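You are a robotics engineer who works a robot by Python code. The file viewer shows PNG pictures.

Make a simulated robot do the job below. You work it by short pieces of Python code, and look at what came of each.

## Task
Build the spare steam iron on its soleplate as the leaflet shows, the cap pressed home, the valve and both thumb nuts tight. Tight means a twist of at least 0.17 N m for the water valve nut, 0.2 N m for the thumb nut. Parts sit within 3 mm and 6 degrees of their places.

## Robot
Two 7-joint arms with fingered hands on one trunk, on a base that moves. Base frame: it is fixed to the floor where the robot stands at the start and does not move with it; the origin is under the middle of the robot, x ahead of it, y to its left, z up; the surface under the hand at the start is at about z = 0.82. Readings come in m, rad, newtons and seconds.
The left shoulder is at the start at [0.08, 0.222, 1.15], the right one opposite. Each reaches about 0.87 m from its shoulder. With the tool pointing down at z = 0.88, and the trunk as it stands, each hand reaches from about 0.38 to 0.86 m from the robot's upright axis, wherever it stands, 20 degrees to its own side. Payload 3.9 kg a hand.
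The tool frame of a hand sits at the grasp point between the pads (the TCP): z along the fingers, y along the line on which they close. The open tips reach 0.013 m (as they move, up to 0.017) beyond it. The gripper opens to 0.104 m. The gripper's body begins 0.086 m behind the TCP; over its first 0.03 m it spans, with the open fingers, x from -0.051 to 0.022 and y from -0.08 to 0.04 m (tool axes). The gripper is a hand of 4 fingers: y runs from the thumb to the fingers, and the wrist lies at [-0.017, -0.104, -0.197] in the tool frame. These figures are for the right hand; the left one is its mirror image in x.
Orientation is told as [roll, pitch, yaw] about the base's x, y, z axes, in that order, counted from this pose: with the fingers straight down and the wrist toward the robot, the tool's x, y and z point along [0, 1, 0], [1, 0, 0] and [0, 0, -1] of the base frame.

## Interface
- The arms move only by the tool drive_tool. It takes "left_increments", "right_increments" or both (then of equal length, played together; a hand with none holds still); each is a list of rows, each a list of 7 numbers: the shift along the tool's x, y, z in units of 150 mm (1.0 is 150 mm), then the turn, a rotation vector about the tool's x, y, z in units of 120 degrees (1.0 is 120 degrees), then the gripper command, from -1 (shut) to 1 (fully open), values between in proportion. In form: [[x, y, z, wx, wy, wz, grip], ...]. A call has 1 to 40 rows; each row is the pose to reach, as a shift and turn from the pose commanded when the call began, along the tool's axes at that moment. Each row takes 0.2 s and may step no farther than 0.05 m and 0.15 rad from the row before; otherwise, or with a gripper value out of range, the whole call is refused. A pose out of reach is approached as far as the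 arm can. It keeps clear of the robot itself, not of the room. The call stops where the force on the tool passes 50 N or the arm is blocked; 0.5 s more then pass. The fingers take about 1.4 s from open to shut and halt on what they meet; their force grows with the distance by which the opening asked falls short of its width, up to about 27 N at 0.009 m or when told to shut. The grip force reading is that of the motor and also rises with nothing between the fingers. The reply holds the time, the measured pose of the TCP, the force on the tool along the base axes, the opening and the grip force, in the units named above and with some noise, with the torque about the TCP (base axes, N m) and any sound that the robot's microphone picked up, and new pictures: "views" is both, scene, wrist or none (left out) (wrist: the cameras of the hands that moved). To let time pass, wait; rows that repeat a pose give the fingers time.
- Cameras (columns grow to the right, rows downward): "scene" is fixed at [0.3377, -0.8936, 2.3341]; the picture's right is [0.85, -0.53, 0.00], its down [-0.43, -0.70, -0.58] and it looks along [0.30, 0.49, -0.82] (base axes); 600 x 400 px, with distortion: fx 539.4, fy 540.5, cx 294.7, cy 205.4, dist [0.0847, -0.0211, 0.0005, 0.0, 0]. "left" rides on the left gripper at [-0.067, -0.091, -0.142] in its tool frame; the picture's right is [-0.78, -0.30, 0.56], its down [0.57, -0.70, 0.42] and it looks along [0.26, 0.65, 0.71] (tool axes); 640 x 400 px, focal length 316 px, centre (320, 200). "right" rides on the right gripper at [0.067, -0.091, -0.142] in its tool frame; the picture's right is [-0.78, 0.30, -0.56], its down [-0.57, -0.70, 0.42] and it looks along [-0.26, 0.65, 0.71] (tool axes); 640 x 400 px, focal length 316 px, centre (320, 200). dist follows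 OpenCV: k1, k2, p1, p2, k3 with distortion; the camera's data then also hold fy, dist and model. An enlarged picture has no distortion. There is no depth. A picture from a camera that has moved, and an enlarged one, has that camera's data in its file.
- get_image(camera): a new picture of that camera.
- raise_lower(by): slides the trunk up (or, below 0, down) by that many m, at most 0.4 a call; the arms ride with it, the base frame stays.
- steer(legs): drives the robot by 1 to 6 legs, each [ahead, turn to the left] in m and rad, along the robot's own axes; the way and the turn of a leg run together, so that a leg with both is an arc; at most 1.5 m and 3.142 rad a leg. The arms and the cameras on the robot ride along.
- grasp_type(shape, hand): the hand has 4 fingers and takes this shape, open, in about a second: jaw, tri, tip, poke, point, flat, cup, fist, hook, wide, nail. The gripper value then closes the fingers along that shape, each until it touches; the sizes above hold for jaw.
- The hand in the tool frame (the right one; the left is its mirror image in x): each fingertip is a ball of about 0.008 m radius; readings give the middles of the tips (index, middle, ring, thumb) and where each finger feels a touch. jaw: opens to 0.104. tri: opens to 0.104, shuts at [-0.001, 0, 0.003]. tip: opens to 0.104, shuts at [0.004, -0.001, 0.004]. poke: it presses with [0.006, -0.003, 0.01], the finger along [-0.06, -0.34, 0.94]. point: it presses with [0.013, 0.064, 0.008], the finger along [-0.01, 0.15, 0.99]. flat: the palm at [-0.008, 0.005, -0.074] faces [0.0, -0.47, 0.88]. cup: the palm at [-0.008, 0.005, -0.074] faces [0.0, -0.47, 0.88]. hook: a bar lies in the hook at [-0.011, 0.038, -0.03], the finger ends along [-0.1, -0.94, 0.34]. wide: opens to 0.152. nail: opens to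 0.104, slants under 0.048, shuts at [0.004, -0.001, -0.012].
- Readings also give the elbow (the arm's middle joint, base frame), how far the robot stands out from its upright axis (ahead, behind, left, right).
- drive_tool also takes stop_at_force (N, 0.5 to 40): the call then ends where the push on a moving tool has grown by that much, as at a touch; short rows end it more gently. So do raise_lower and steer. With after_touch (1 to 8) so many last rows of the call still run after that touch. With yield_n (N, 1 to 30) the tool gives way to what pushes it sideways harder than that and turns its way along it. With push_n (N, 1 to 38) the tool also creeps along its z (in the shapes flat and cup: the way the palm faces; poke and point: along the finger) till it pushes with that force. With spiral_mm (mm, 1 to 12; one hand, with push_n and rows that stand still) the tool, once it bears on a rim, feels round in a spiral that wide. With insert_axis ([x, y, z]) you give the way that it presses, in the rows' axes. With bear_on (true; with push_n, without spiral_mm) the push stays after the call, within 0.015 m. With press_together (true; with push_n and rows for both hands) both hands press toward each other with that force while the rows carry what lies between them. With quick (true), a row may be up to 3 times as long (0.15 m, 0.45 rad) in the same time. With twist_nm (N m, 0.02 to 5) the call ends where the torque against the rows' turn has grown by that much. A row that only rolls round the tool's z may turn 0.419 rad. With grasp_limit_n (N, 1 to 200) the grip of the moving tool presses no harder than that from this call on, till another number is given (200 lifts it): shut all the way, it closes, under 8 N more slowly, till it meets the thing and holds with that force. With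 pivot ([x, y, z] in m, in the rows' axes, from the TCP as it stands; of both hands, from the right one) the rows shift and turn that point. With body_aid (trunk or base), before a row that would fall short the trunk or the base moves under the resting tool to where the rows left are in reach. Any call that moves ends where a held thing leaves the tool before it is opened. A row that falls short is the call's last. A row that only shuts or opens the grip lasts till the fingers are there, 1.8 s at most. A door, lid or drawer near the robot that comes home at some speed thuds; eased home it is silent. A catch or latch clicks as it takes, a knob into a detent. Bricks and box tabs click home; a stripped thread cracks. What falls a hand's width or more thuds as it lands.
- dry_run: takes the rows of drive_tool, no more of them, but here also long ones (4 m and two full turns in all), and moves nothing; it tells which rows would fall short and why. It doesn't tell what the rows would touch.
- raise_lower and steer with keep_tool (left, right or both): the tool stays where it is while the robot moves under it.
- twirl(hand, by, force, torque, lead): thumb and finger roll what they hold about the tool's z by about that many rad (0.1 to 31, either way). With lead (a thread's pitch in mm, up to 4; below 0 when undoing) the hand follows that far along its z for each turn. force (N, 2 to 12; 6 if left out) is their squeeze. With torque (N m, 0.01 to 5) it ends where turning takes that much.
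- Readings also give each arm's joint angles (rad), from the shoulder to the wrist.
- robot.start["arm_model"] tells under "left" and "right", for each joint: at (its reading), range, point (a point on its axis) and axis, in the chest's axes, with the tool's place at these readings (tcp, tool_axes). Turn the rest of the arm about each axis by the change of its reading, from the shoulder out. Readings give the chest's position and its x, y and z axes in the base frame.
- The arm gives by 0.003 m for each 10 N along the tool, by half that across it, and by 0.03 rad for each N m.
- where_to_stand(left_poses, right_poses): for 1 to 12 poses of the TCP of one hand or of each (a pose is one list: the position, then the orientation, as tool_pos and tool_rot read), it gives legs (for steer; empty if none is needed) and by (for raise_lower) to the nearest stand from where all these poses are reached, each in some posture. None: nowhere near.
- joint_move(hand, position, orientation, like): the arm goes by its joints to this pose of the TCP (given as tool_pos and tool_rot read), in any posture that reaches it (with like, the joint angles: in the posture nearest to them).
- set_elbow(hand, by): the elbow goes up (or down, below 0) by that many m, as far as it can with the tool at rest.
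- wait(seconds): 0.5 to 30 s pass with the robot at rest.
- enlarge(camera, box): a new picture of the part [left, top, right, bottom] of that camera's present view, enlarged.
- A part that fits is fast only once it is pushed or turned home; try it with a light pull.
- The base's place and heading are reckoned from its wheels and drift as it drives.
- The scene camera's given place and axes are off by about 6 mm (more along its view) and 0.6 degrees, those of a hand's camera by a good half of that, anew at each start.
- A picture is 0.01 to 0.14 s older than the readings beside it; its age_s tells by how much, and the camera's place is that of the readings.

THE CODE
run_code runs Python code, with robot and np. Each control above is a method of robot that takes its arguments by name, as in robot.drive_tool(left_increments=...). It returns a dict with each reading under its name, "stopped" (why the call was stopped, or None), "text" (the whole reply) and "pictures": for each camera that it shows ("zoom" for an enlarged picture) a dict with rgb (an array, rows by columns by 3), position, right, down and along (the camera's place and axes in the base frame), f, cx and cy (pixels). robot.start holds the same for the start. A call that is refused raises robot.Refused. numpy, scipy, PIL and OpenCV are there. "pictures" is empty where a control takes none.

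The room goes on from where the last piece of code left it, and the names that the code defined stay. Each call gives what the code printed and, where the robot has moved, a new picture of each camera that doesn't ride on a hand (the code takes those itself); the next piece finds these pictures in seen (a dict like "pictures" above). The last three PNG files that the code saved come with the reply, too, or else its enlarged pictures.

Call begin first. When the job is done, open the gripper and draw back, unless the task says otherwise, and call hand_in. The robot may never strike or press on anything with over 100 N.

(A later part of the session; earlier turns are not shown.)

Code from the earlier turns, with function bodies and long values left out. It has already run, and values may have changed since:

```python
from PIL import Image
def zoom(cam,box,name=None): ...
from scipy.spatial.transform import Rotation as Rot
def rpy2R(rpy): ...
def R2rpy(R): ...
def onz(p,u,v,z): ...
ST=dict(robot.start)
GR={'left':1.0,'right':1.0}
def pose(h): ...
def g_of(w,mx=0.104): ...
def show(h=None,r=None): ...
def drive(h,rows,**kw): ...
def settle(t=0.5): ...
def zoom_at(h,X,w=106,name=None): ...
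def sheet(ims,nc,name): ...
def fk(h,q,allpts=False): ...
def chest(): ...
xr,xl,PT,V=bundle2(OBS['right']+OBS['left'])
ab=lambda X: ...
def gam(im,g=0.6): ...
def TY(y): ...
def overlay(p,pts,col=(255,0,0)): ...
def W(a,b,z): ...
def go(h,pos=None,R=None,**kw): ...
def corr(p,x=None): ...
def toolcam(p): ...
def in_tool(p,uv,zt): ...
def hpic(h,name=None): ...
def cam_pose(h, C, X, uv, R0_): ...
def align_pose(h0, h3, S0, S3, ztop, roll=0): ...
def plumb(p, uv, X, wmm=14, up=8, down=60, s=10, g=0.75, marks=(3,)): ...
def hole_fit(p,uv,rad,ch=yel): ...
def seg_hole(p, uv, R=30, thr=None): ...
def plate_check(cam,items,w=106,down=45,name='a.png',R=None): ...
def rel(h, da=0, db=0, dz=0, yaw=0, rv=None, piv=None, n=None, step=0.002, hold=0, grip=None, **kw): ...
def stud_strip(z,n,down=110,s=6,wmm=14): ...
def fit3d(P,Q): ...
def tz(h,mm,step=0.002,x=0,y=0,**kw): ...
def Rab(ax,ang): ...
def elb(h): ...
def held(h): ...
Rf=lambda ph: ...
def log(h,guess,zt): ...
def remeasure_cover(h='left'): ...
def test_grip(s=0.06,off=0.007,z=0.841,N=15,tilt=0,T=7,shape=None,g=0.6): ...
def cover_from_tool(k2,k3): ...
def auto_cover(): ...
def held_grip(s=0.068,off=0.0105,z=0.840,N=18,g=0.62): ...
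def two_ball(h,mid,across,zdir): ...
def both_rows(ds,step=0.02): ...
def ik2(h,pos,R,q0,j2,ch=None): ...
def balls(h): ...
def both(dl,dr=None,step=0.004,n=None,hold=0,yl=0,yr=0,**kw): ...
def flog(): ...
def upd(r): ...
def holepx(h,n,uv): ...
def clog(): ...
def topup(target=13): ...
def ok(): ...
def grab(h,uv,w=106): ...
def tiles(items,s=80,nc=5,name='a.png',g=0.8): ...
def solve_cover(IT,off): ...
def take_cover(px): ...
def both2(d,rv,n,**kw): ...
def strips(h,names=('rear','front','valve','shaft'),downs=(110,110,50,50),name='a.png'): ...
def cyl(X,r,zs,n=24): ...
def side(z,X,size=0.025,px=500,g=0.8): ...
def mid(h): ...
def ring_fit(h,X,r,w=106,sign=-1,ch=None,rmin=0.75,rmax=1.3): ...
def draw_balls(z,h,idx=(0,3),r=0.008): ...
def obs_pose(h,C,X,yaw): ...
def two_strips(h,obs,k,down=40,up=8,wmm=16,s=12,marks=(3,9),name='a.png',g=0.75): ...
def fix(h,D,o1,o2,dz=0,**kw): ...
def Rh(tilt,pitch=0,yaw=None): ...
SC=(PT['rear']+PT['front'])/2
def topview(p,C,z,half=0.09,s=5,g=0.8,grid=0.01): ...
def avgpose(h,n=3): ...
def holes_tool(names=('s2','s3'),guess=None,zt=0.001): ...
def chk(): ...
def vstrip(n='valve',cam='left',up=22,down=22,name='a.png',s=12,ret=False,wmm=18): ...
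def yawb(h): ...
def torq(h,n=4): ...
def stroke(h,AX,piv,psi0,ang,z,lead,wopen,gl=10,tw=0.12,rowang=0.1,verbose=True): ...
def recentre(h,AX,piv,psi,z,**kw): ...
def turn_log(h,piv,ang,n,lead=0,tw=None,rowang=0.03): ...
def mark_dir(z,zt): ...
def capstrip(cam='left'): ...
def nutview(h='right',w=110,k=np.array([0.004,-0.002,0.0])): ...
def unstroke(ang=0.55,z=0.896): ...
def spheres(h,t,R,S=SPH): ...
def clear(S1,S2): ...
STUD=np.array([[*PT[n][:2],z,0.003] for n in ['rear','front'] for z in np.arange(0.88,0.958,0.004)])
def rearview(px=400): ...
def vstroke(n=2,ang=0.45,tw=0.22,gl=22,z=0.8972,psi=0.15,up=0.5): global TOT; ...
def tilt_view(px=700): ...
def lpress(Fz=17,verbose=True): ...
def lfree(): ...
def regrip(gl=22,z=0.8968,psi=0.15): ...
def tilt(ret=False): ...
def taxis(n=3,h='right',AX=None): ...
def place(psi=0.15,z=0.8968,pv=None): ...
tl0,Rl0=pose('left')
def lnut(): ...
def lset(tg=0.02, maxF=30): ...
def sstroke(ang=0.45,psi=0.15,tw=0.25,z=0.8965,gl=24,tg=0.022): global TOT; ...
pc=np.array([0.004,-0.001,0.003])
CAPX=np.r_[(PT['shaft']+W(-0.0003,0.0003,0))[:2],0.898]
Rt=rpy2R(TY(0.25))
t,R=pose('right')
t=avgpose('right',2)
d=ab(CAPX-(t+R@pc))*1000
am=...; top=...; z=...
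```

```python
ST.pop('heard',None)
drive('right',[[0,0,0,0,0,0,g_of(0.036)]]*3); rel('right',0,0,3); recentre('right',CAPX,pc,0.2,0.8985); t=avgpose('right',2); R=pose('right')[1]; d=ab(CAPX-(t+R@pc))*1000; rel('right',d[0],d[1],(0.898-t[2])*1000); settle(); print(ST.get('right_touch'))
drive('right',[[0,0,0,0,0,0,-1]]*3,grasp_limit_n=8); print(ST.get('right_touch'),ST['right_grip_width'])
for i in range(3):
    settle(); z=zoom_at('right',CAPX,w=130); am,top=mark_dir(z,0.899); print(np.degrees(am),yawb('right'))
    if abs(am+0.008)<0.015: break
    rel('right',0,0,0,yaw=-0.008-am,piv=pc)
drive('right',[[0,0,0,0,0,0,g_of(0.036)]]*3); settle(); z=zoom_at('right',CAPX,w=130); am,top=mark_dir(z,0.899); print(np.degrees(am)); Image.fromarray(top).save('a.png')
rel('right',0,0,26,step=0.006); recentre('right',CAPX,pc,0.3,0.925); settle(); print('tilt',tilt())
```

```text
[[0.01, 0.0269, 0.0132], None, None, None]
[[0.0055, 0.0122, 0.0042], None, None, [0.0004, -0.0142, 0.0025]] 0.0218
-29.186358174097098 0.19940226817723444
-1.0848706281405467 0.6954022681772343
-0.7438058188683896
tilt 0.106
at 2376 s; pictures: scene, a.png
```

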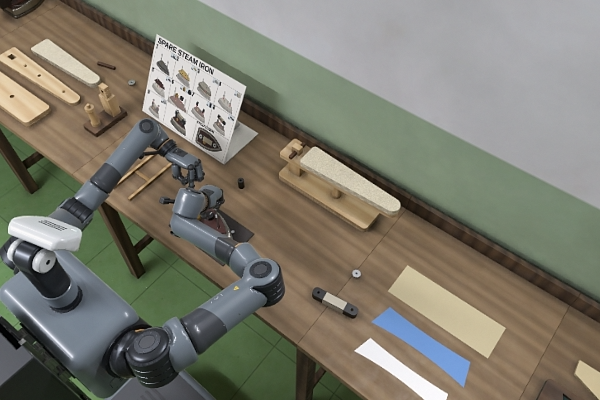

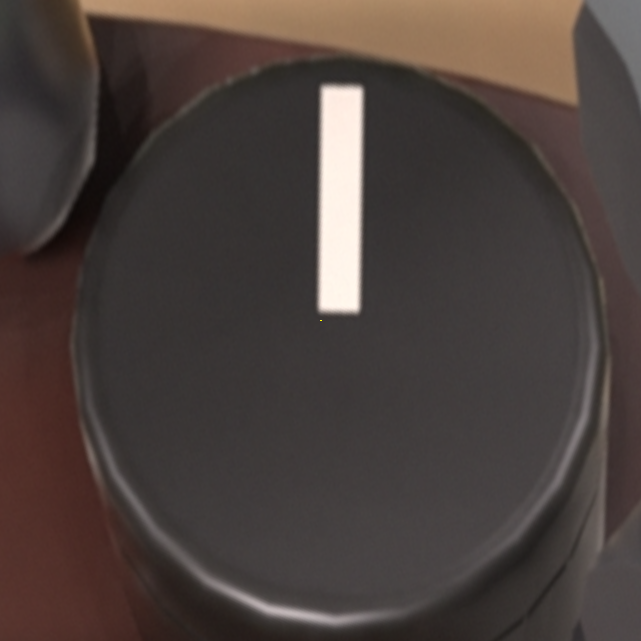

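```python
drive('right',[[0,0,0,0,0,0,g_of(0.004)]]*3,grasp_limit_n=8)
go('left',tl0+W(0,0.002,0.003),Rl0,step=0.008,stop_at_force=3); rel('left',0,0,-16,step=0.001,stop_at_force=3); lpress(12,False); print(ST['left_mean force'],tilt(),ST.get('heard'))
t=avgpose('right',2); R=pose('right')[1]; d=ab(CAPX+W(0.002,0,0)-(t+R@mid('right')))*1000; print(d)
rel('right',d[0],d[1],-4); r=rel('right',0,0,-16,step=0.001,stop_at_force=2.5); show('right'); print(ST.get('heard'))
r=drive('right',[[0,0,0,0,0,0,GR['right']]]*12,push_n=13); show('right'); print(ST.get('heard'),ST.get('right_touch'))
ST.pop('heard',None)
rel('right',0,0,12,step=0.002); settle(); print(ST['left_mean force'],tilt(),ST.get('heard'))
for i in range(8):
    rel('left',0,0,1.8); settle(); print(ST['left_mean force'],tilt(),ST.get('heard'))
    if ST['left_mean force'][2]<0.5: break
rel('left',0,0,10); rel('right',0,0,70,step=0.008,stop_at_force=4); go('right',W(0.615,-0.215,0.995),TY(0.3)); settle(2)
z=zoom_at('right',CAPX,w=106); am,top=mark_dir(z,0.898); print(np.degrees(am),tilt(),ST.get('heard')); sheet([top,tilt_view()],2,'a.png')
```

```text
[1.73, -2.02, 11.04] 0.018 None
[2.6062 2.9495]
STOPPED: stopped in row 13 (right hand): the force on the tool changed by as much as was asked; the commanded pose now lies on th
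right t 2393.9 pos [0.6364 0.0602 0.91  ] rot [-0.003 -0.022  0.659] F [-1.0, -0.7, 1.5] T [0.02, 0.02, 0.02] w 0.0036 gf 0.1 | stopped: stopped in row 13 (right hand): the force on the tool changed by as much as was asked; the commanded pose now lies on the row's line, as far along as the tool got
snap
right t 2396.8 pos [0.6359 0.0602 0.9096] rot [-0.001 -0.023  0.659] F [-0.7, -3.8, 14.4] T [-0.12, 0.2, 0.02] w 0.0044 gf 0.1 | stopped: None
snap [None, None, None, [0.0036, -0.0133, 0.012]]
[-1.19, -1.05, 6.06] 0.027 None
[-0.73, -0.15, 3.21] 0.036 None
[0.27, -0.17, 0.08] 0.038 None
-1.4609706670335758 0.038 None
at 2410 s; pictures: scene, a.png
```

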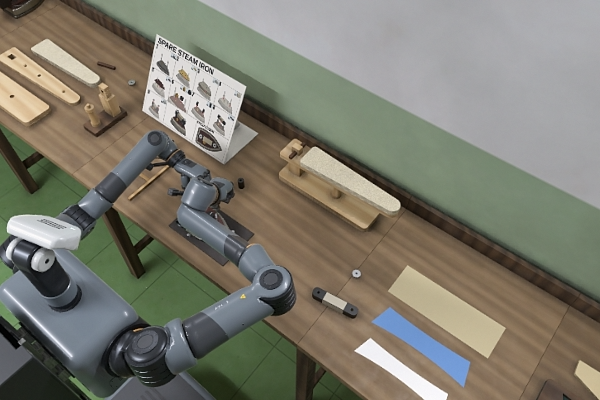

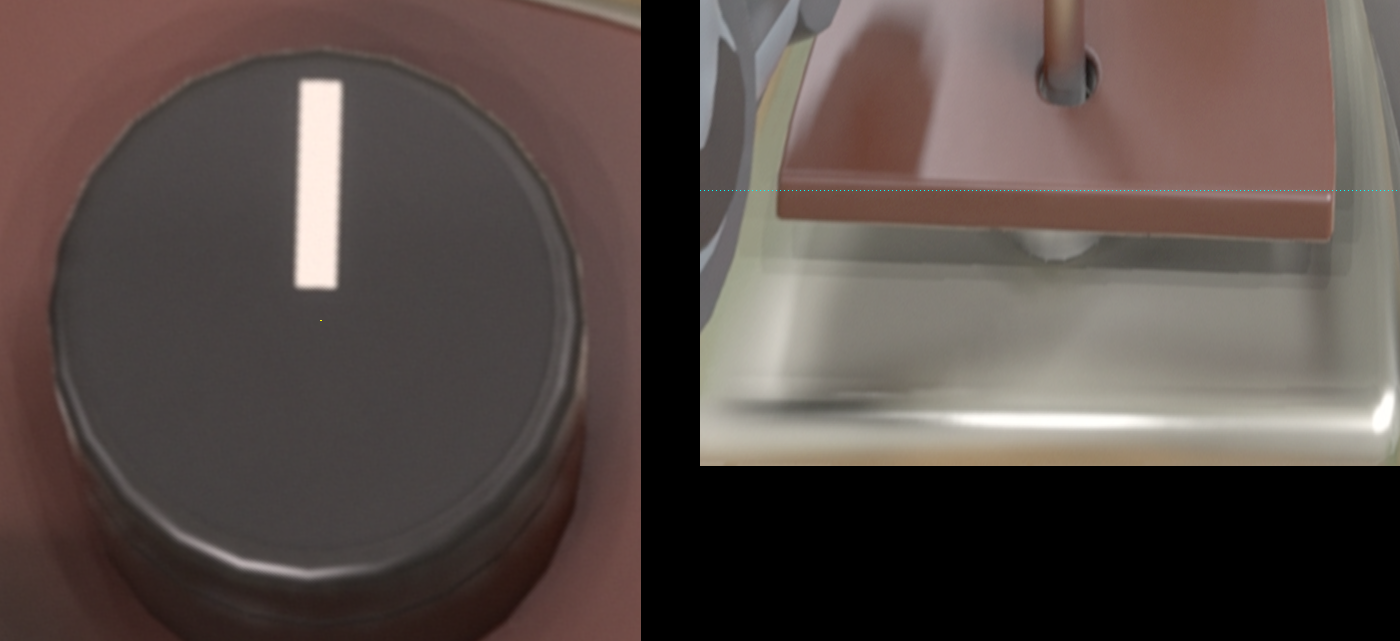

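```python
rel('left',0,50,50,step=0.015); go('left',W(0.70,0.10,0.97),TY(-0.1)); upd(robot.grasp_type(shape='tip',hand='left')); GR['left']=1.0
go('right',W(0.62,-0.36,1.03),TY(0.6))
pr,Rr_=obs_pose('right',W(0.50,-0.48,1.06),SC+[0,0,0.0],1.4); print(ab(pr),pr[2]); go('right',pr,Rr_); print(ST['right_joint angles'])
X=PT['postL']; Rn=rpy2R(TY(0.0))
go('left',np.r_[(X+W(-0.012,0.012,0))[:2],0.895],Rn,grip=g_of(0.034),step=0.02); settle(1); print(ST['left_fingertips'])
zp=zoom_at('left',X,w=130); Image.fromarray(overlay(zp,cyl(X,0.009,[X[2]])+[X])).save('a.png'); hpic('left','b.png');
```

```text
[ 0.626  -0.3573] 1.0154647127560492
[0.709, 1.281, -0.7, 2.007, 2.382, -0.478, -1.073]
[[-0.0092, 0.0237, 0.0042], [0.0109, -0.0035, -0.0459], [0.03, -0.0067, -0.0535], [-0.0001, -0.0262, 0.0025]]
at 2421 s; pictures: scene, a.png, b.png
```

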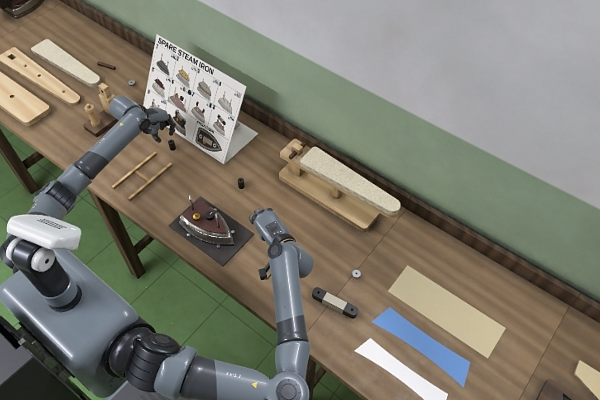

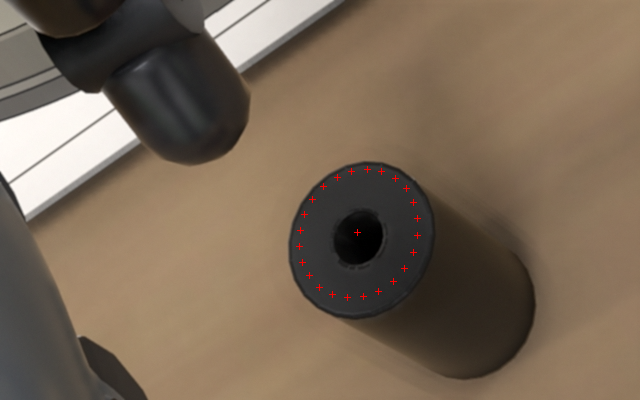

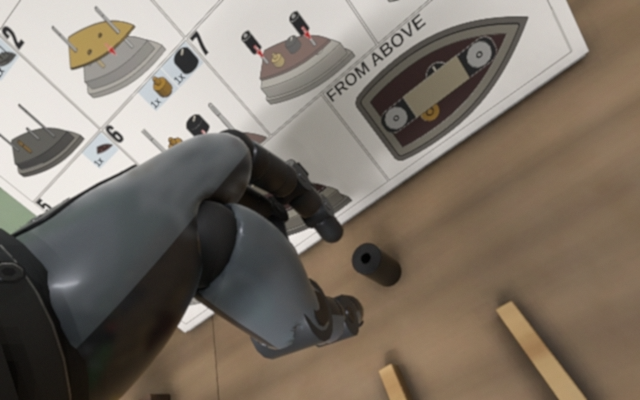

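```python
p=hpic('left'); q=corr(p)
for uv in [(588,53),(400,183),(186,330)]: print(ab(onz(q,*uv,0.8215)))
X=onz(corr(zp),362,239.5,0.8557); print(ab(X)); PT['postL']=X
zoom('left',[340,0,560,170],'a.png'); zoom('left',[200,0,380,112],'b.png');
```

```text
[ 0.8351 -0.0174]
[0.8372 0.1379]
[0.8419 0.4077]
[0.7771 0.1824]
at 2421 s; pictures: a.png, b.png
```

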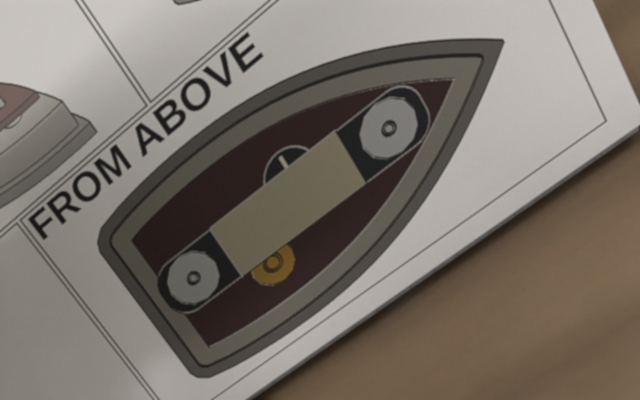

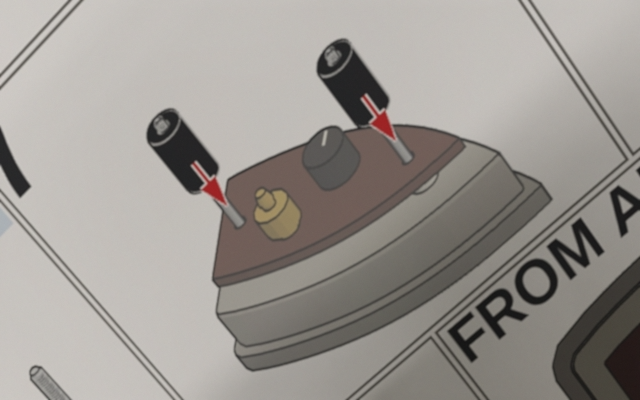

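```python
def pick_post(h,X,yaw):
    Rn=rpy2R(TY(yaw))@Rot.from_rotvec([-0.02,0,0]).as_matrix(); m=np.array([-0.0042 if h=='left' else 0.0042,-0.001,0.003])
    go(h,np.r_[(X-Rn@m)[:2],0.878],Rn,grip=g_of(0.036),step=0.01); t=avgpose(h,2); R=pose(h)[1]; d=ab(X-(t+R@m))*1000; print(d)
    rel(h,d[0],d[1],(0.8505-t[2])*1000,step=0.003,stop_at_force=2.5); tg=avgpose(h,2); Rg=pose(h)[1]
    drive(h,[[0,0,0,0,0,0,-1]]*3,grasp_limit_n=7); drive(h,[[0,0,0,0,0,0,-1]]*2,grasp_limit_n=10); print(ST[h+'_fingertips'],ST.get(h+'_touch'),ST[h+'_grip_width'])
    rel(h,0,0,12,step=0.004); settle(); print(ST.get(h+'_touch'),ST[h+'_mean force'])
    k=mid(h); k[2]=tg[2]-X[2]; t,R=pose(h); z=zoom_at(h,t+R@k,w=150); Image.fromarray(gam(overlay(z,[t+R@k]),0.7)).save('a.png'); return k,z
kp,zk=pick_post('left',X,0.0); print(kp)
```

```text
[-1.9867 -0.3479]
[[-0.0081, 0.0147, 0.004], [0.0107, -0.0035, -0.0572], [0.0301, -0.0054, -0.0632], [0.002, -0.0169, 0.0035]] [[-0.0071, 0.0087, 0.0038], None, None, [0.0013, -0.0104, 0.0034]] 0.0164
[[-0.0084, 0.0093, 0.004], None, None, [-0.0003, -0.0106, 0.0025]] [-0.4, -0.14, -0.58]
[-0.004  -0.0016 -0.0054]
at 2431 s; pictures: scene, a.png
```

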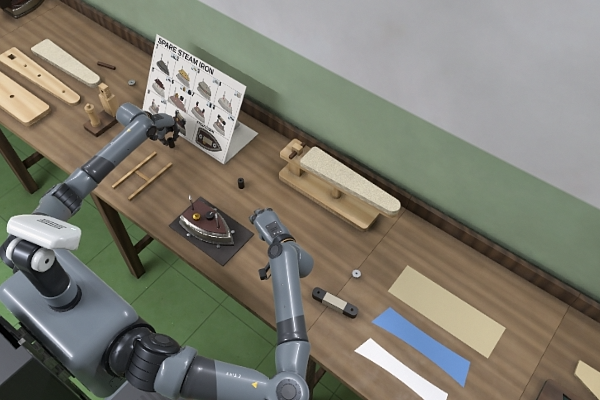

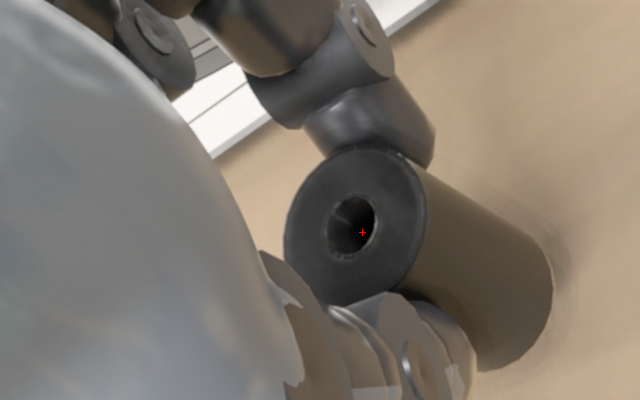

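```python
kp=in_tool(zk,(352,227),kp[2]); print(kp)
def hover_post(h,obs,k,n,yaw):
    Rp=rpy2R(TY(yaw))@Rot.from_rotvec([-0.02,0,0]).as_matrix(); tgt=PT[n]+[0,0,0.035+0.008]-Rp@k
    go(h,tgt+[0,0,0.012],Rp,step=0.02); assert held(h)
    go(h,tgt,Rp,step=0.004,stop_at_force=3); settle(); show(h); print(ST[h+'_joint angles'])
    return two_strips(h,obs,k,down=72,up=8,marks=(3,11),s=10,wmm=18,g=0.6)
go('left',W(0.74,0.12,0.90),TY(-0.1),step=0.015); assert held('left')
go('left',W(0.66,0.02,1.01),TY(-0.5),step=0.02); assert held('left')
D=hover_post('left','right',kp,'rear',-0.6)
```

```text
[-0.0032  0.0002 -0.0054]
left t 2438.3 pos [0.5985 0.1204 0.9966] rot [-0.002 -0.022 -0.245] F [0.4, -0.1, -0.4] T [-0.02, 0.04, -0.01] w 0.0167 gf 10.0 | stopped: None
[0.365, 0.808, -0.19, 2.255, 0.932, -1.522, 0.248]
dirs [array([ 0.967 , -0.2546]), array([ 0.0063, -1.    ])]
at 2438 s; pictures: scene, a.png
```

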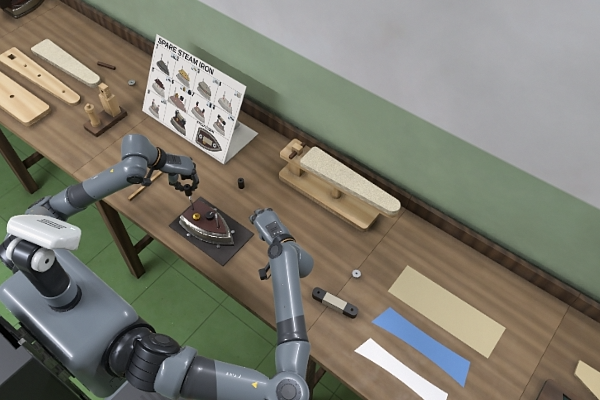

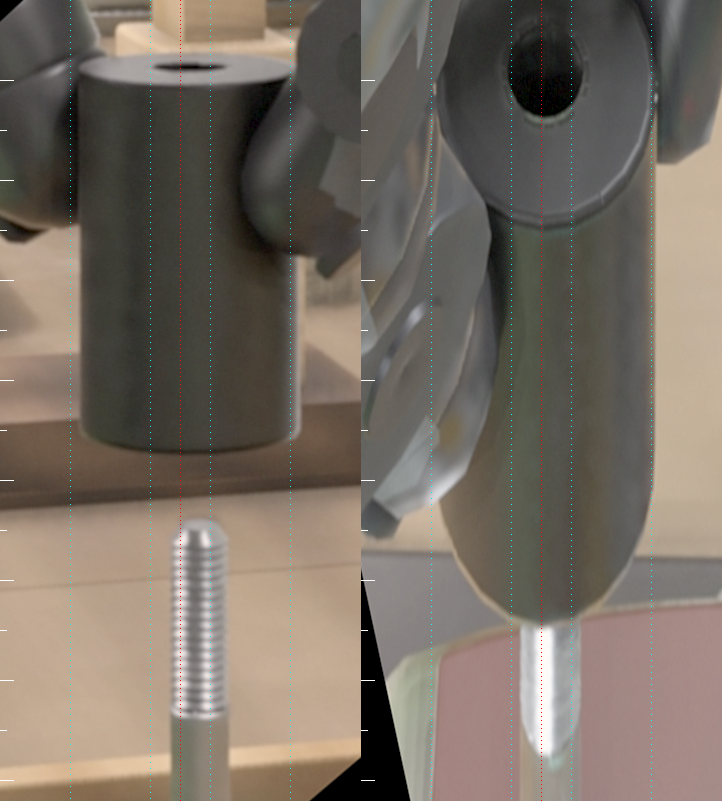

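```python
fix('left',D,0.8,0.45,dz=-5); settle()
D=two_strips('left','right',kp,down=66,up=8,marks=(3,11),s=10,wmm=18,g=0.6,name='b.png')
r=rel('left',0,0,-14,step=0.001,stop_at_force=2); settle(); show('left'); print(held('left'),ST['left_mean force'])
D=two_strips('left','right',kp,down=66,up=8,marks=(3,11),s=10,wmm=18,g=0.6)
```

```text
shift [ 0.7099 -0.4456]
dirs [array([ 0.9664, -0.2569]), array([ 0.0088, -1.    ])]
left t 2443.3 pos [0.6004 0.1197 0.9782] rot [-0.002 -0.022 -0.245] F [0.7, -0.4, 0.2] T [0.0, 0.01, -0.02] w 0.0167 gf 10.4 | stopped: None
True [-0.26, -0.32, -0.25]
dirs [array([ 0.9658, -0.2591]), array([ 0.0062, -1.    ])]
at 2443 s; pictures: scene, b.png, a.png
```

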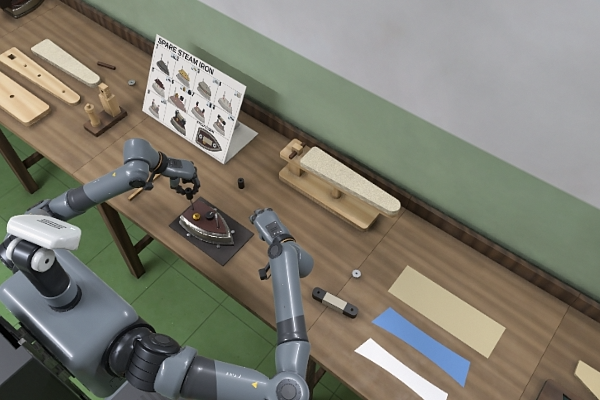

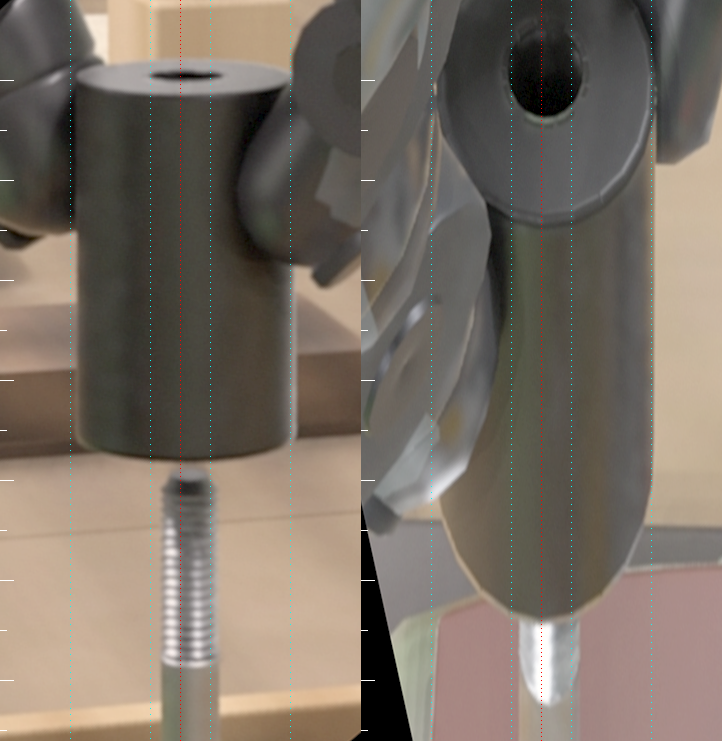

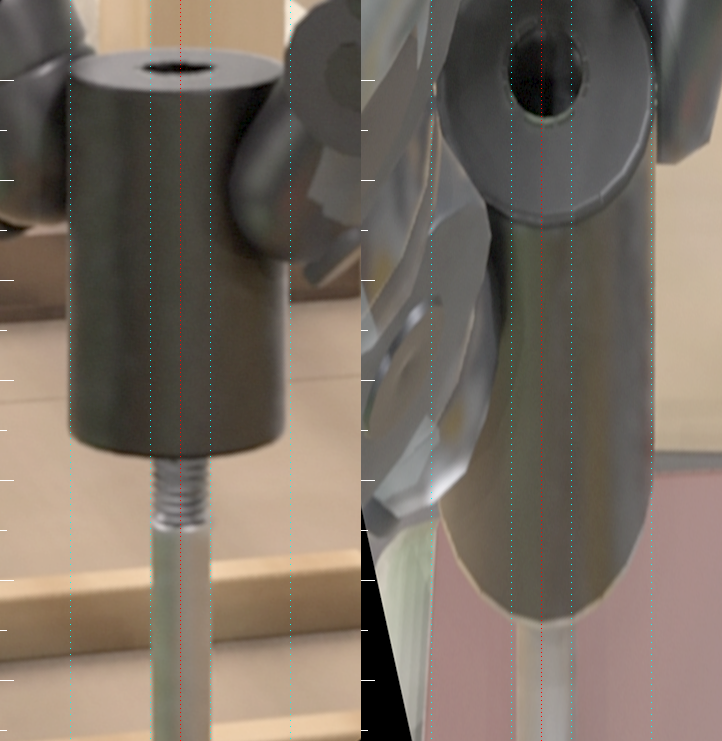

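```python
def seat_post(h):
    t,_=pose(h); r=rel(h,0.2,0,(0.918-t[2])*1000,step=0.003,stop_at_force=2.5); settle(); print(pose(h)[0][2],ST[h+'_mean force'],held(h))
    if r['stopped']: return False
    r=rel(h,0,0,-9,step=0.001,stop_at_force=2); settle(); print(pose(h)[0][2],ST[h+'_mean force'],ST.get(h+'_touch'),ST.get('heard'))
    drive(h,[[0,0,0,0,0,0,g_of(0.034)]]*3); rel(h,0,0,75,step=0.006,stop_at_force=3); return True
if seat_post('left'):
    X=PT['postR']; X[2]=0.8562
    go('left',np.r_[(X+W(-0.03,0.03,0))[:2],0.99],TY(-0.3),step=0.03); settle()
    z1=zoom_at('left',X,w=130); Image.fromarray(overlay(z1,[X])).save('a.png'); hpic('left','b.png'); print(ST.get('heard'))
```

```text
STOPPED: stopped in row 5 (left hand): the force on the tool changed by as much as was asked; the commanded pose now lies on the 
0.9694 [-0.12, -0.14, -0.08] True
at 2445 s; pictures: scene
```

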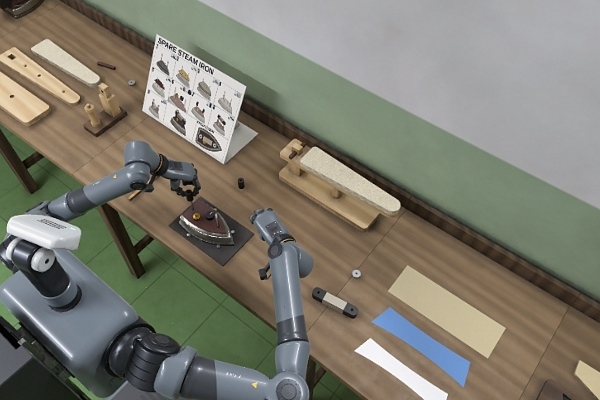

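```python
D=two_strips('left','right',kp,down=66,up=8,marks=(3,11),s=10,wmm=18,g=0.6); print(ST['left_mean force'],ST.get('left_touch'))
```

```text
dirs [array([ 0.9666, -0.2563]), array([ 0.0054, -1.    ])]
[-0.12, -0.14, -0.08] [[-0.0081, 0.009, 0.0043], None, None, [-0.0003, -0.0109, 0.0036]]
at 2445 s; pictures: a.png
```

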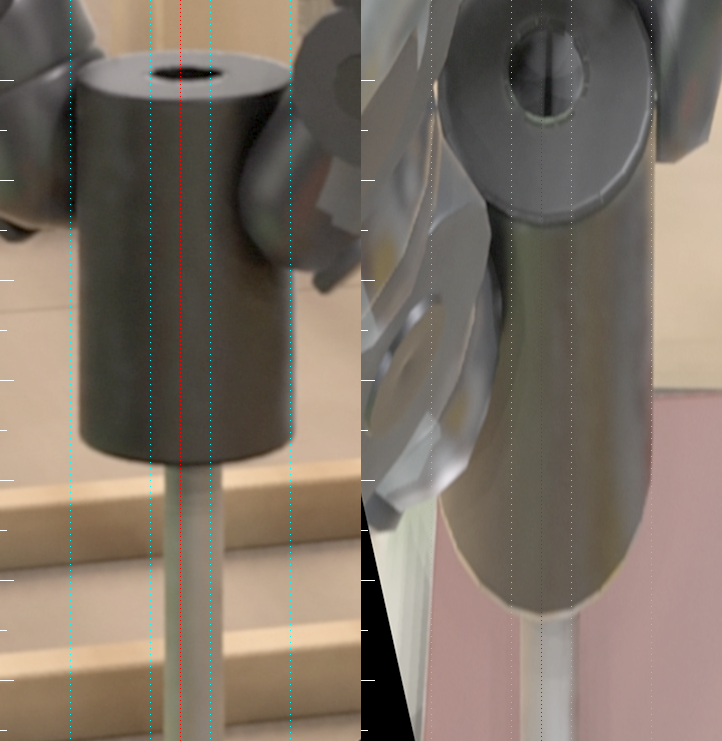

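```python
fix('left',D,0.6,0.3)
def seat_post(h):
    for i in range(4):
        t,_=pose(h)
        if t[2]<0.921: break
        r=rel(h,0,0,max(-28,(0.918-t[2])*1000),step=0.002,stop_at_force=3.5); settle(); F=np.array(ST[h+'_mean force']); print(pose(h)[0][2],F,held(h))
        if not held(h) or F[2]>2: return False
        f=ab(F); 
        if np.linalg.norm(f)>0.8: rel(h,*(f/np.linalg.norm(f)*0.5),0)
    if pose(h)[0][2]>0.922: return False
    r=rel(h,0,0,-9,step=0.001,stop_at_force=2); settle(); print(pose(h)[0][2],ST[h+'_mean force'],ST.get(h+'_touch'),ST.get('heard'))
    drive(h,[[0,0,0,0,0,0,g_of(0.034)]]*3); rel(h,0,0,75,step=0.006,stop_at_force=3); return True
if seat_post('left'):
    X=PT['postR']; X[2]=0.8565
    go('left',np.r_[(X+W(-0.03,0.03,0))[:2],0.99],TY(-0.3),step=0.03); settle()
    z1=zoom_at('left',X,w=130); Image.fromarray(overlay(z1,[X])).save('a.png'); strips('right',names=('rear','front'),name='b.png'); print(ST.get('heard'))
```

```text
shift [ 0.542  -0.2971]
0.9412 [ 0.11  0.45 -0.26] True
0.9179 [0.01 0.19 0.09] True
STOPPED: stopped in row 9 (left hand): the force on the tool changed by as much as was asked; the commanded pose now lies on the 
0.9112 [-0.37, 0.27, 0.81] [[-0.008, 0.0087, 0.0039], None, None, [0.0008, -0.0114, 0.003]] None
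None
at 2463 s; pictures: scene, a.png, b.png
```

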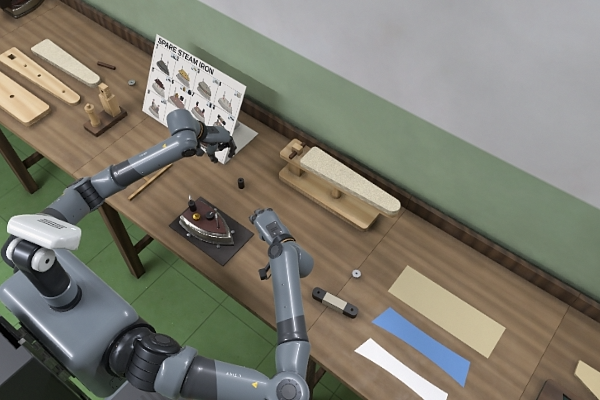

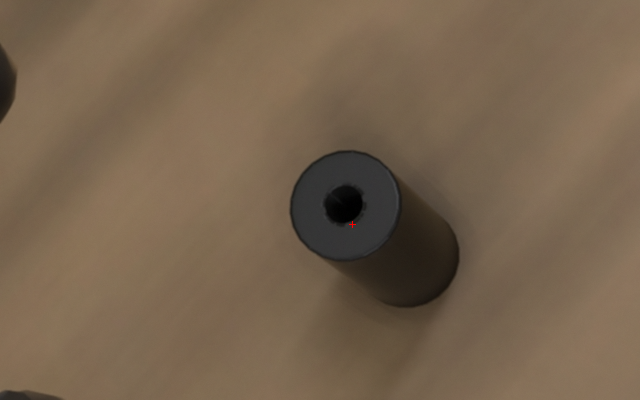

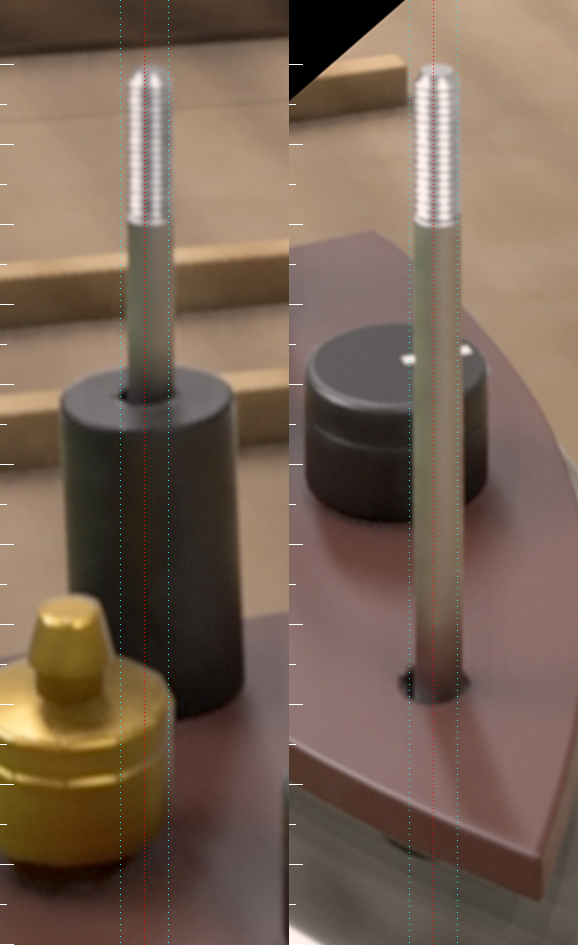

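```python
X=onz(corr(z1),345.5,205,0.8565); PT['postR']=X; print(ab(X),ab(onz(seen['scene'],279,177,0.8205)))
def forearm_clear(h):
    c,Rc=chest(); _,_,pts=fk(h,np.array(ST[h+'_joint angles']),True); P=c+pts@Rc.T; el=np.array(ST[h+'_elbow']); wr=P[5]
    S=np.array([[*(el+(wr-el)*s),0.05] for s in np.linspace(0,1,12)]); return round(clear(S,STUD),3)
go('left',np.r_[X[:2],0.90],TY(-0.2),step=0.02,stop_at_force=3); print(forearm_clear('left'),ST['left_elbow'])
kp,zk=pick_post('left',X,-0.2); print(kp,forearm_clear('left'))
```

```text
[ 0.7986 -0.1283] [ 0.9085 -0.1823]
0.074 [0.3448, 0.1726, 1.0207]
[-1.1074 -0.768 ]
[[-0.0086, 0.0132, 0.0046], [0.0108, -0.003, -0.0567], [0.0297, -0.0052, -0.0634], [0.0014, -0.0174, 0.0024]] [[-0.0058, 0.0098, 0.0045], None, None, [-0.0016, -0.011, 0.0026]] 0.0149
[[-0.0059, 0.0088, 0.0037], None, None, [-0.0023, -0.0113, 0.0029]] [0.02, 0.12, -0.16]
[-0.004  -0.0022 -0.0069] 0.047
at 2477 s; pictures: scene, a.png
```

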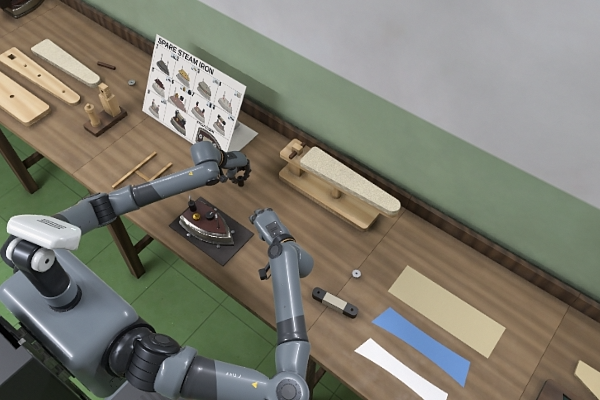

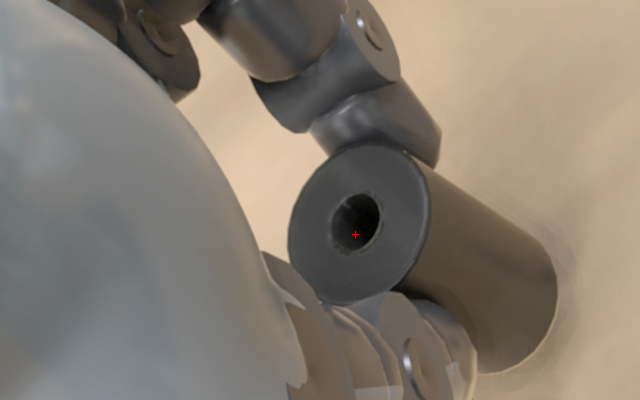

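```python
kp=in_tool(zk,(356,224),-0.0058); print(kp)
rel('right',0,-35,0,step=0.012)
go('left',W(0.79,-0.13,1.015),TY(-0.2),step=0.015); assert held('left')
D=hover_post('left','right',kp,'front',-0.6)
```

```text
[-0.0035  0.0003 -0.0058]
left t 2484.8 pos [0.6379 0.0133 0.9981] rot [-0.003 -0.015 -0.253] F [0.0, 0.4, -0.7] T [-0.01, 0.0, -0.01] w 0.0153 gf 10.1 | stopped: None
[0.572, 0.616, -0.475, 2.204, 0.721, -1.59, 0.442]
dirs [array([ 0.9487, -0.3162]), array([-0.0013, -1.    ])]
at 2485 s; pictures: scene, a.png
```

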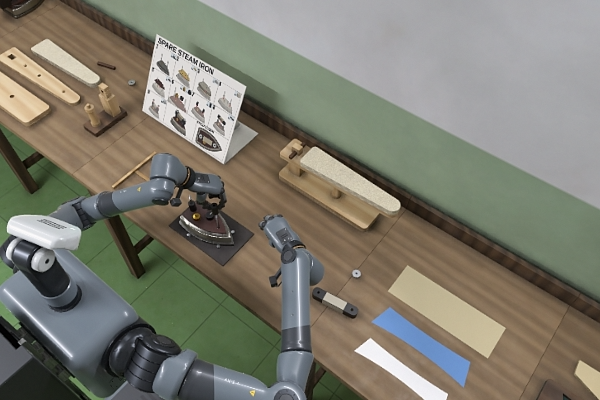

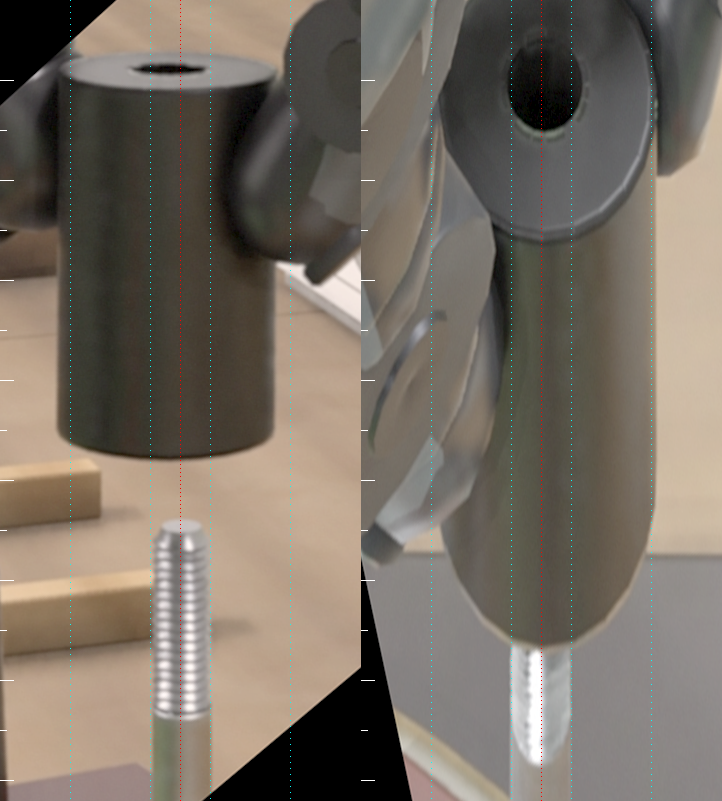

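```python
fix('left',D,1.55,-0.8,dz=-5); settle()
D=two_strips('left','right',kp,down=66,up=8,marks=(3,11),s=10,wmm=18,g=0.6)
```

```text
shift [1.8996 0.7976]
dirs [array([ 0.948 , -0.3182]), array([-0.0015, -1.    ])]
at 2486 s; pictures: scene, a.png
```

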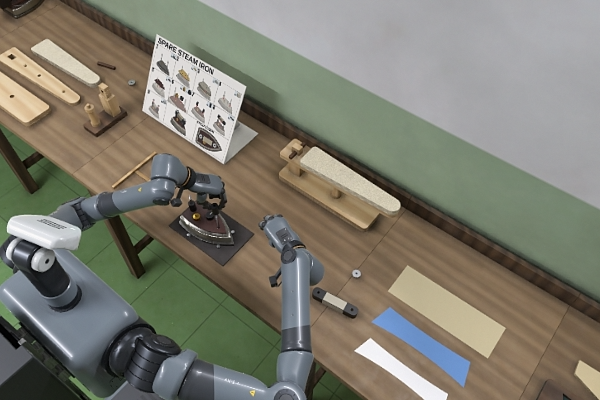

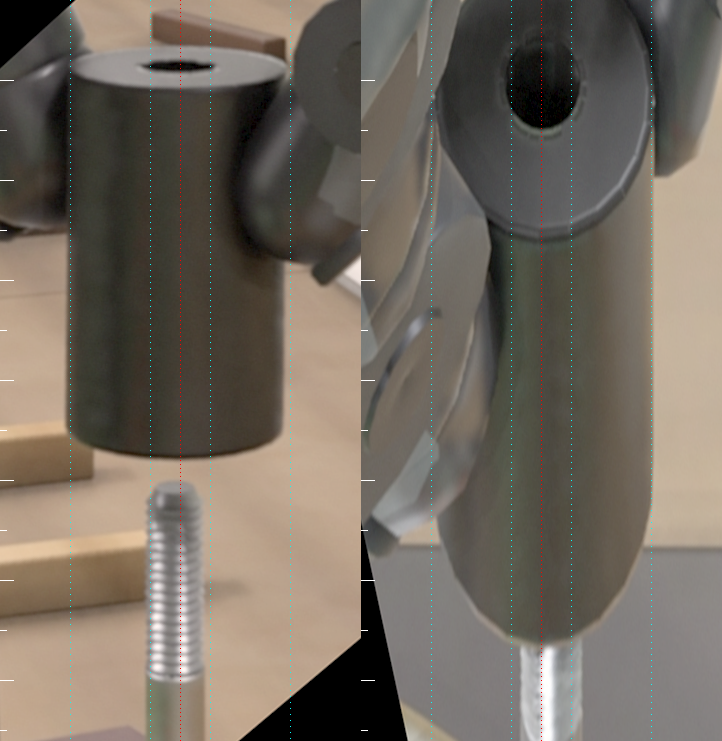

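```python
fix('left',D,0.0,0.65); r=rel('left',0,0,-14,step=0.001,stop_at_force=2.2); settle(); print(pose('left')[0][2],ST['left_mean force'])
D=two_strips('left','right',kp,down=66,up=8,marks=(3,11),s=10,wmm=18,g=0.6,name='b.png')
if ST['left_mean force'][2]<0.6 and pose('left')[0][2]<0.983 and seat_post('left'):
    go('left',W(0.62,-0.02,1.03),TY(-0.6)); settle(); strips('right',names=('rear','front'),name='a.png'); print(ST.get('heard'))
```

```text
shift [-0.218  -0.6497]
0.9791 [0.13, 0.25, 0.38]
dirs [array([ 0.9461, -0.324 ]), array([-0.0016, -1.    ])]
0.9502 [-0.47  0.36 -0.45] True
0.9223 [-0.28 -0.45  0.1 ] True
0.9191 [-0.5 -0.3  0.2] True
STOPPED: stopped in row 9 (left hand): the force on the tool changed by as much as was asked; the commanded pose now lies on the 
0.9118 [-0.41, -0.23, 0.58] [[-0.0058, 0.0093, 0.0048], None, None, [-0.002, -0.0111, 0.0023]] None
OFF by 0.004087145619822378 0.00525122969559605 about the tool's z of: [3.142, -2.618]
trunk travel left (down, up): [-0.631, 0.309]
robot x, y, heading: [0.1584, -0.2219, 0.315]
stands out: [0.602, 0.24, 0.511, 0.557]
chest position: [0.1564, -0.2251, 1.1785]
chest axes: [[0.9496, 0.3135, -0.0001], [-0.3135, 0.9496, -0.0002], [0.0, 0.0002, 1.0]]
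None
at 2509 s; pictures: scene, b.png, a.png
```

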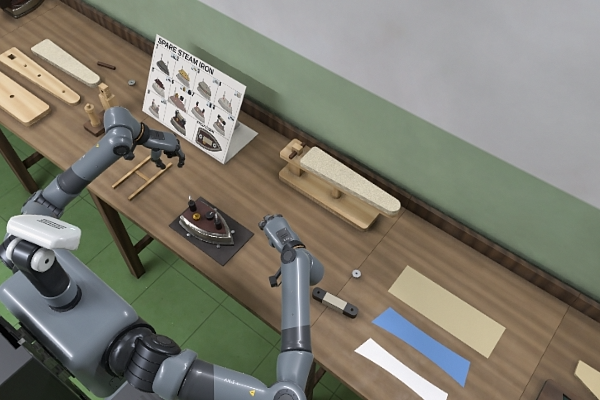

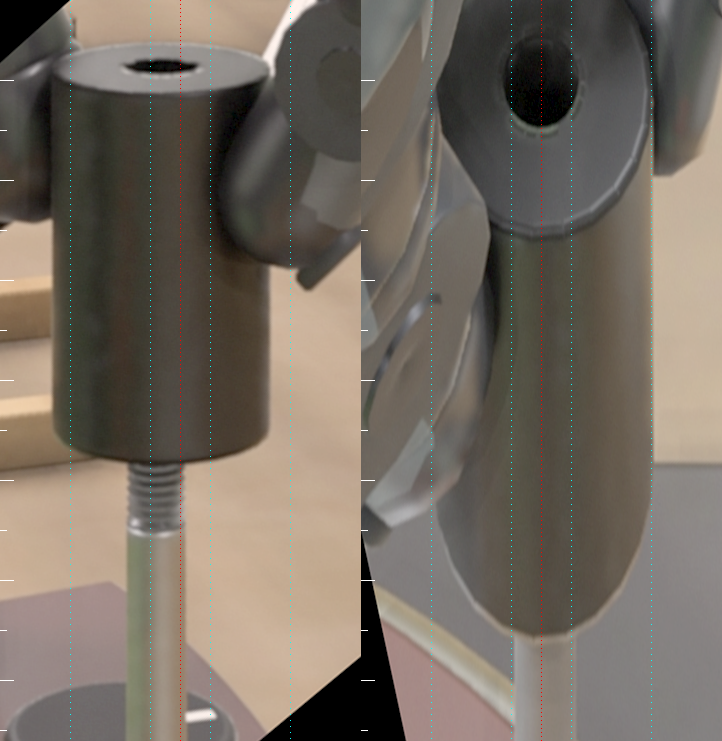

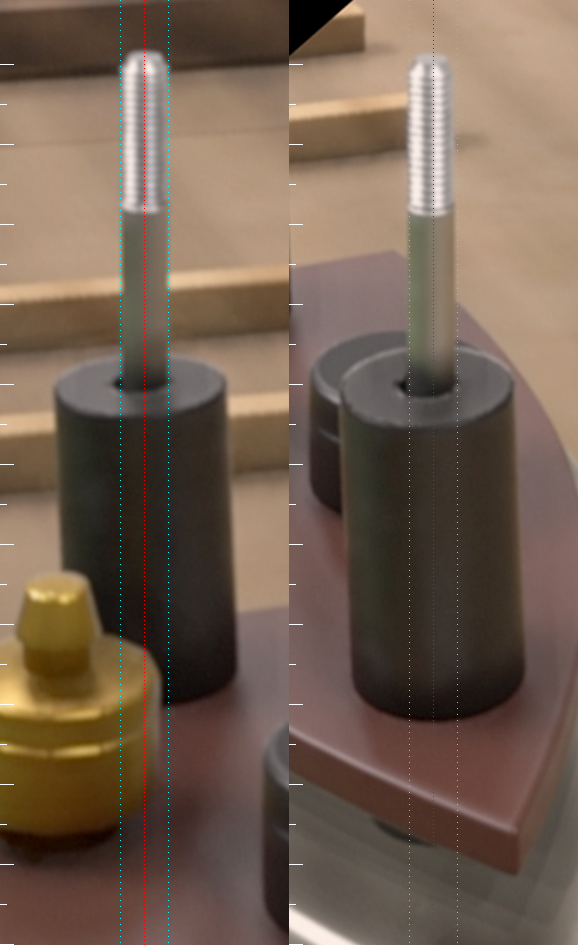

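```python
go('right',W(0.64,-0.55,0.97),TY(0.5)); upd(robot.grasp_type(shape='tri',hand='right')); GR['right']=1.0
ims=[]
for n in ['h0','h3']:
    pr,Rr_=cam_pose('right',PT[n]+W(-0.035,0.0,0.21),PT[n],(170,270),rpy2R(TY(0.3))); print(ab(pr),pr[2],R2rpy(Rr_))
    go('right',pr,Rr_); settle(); z=zoom_at('right',PT[n],w=106); globals()['z_'+n]=z
    im,f=topview(z,PT[n],0.8467,half=0.022,s=14,g=0.5,grid=0.005); ims.append(im); globals()['f_'+n]=f
sheet(ims,2,'a.png')
```

```text
[ 0.6774 -0.6371] 0.9038799099269832 [-0.0276  0.1588  0.6413]
[ 0.6912 -0.7483] 0.9038799099269832 [-0.0276  0.1588  0.6413]
at 2516 s; pictures: scene, a.png
```

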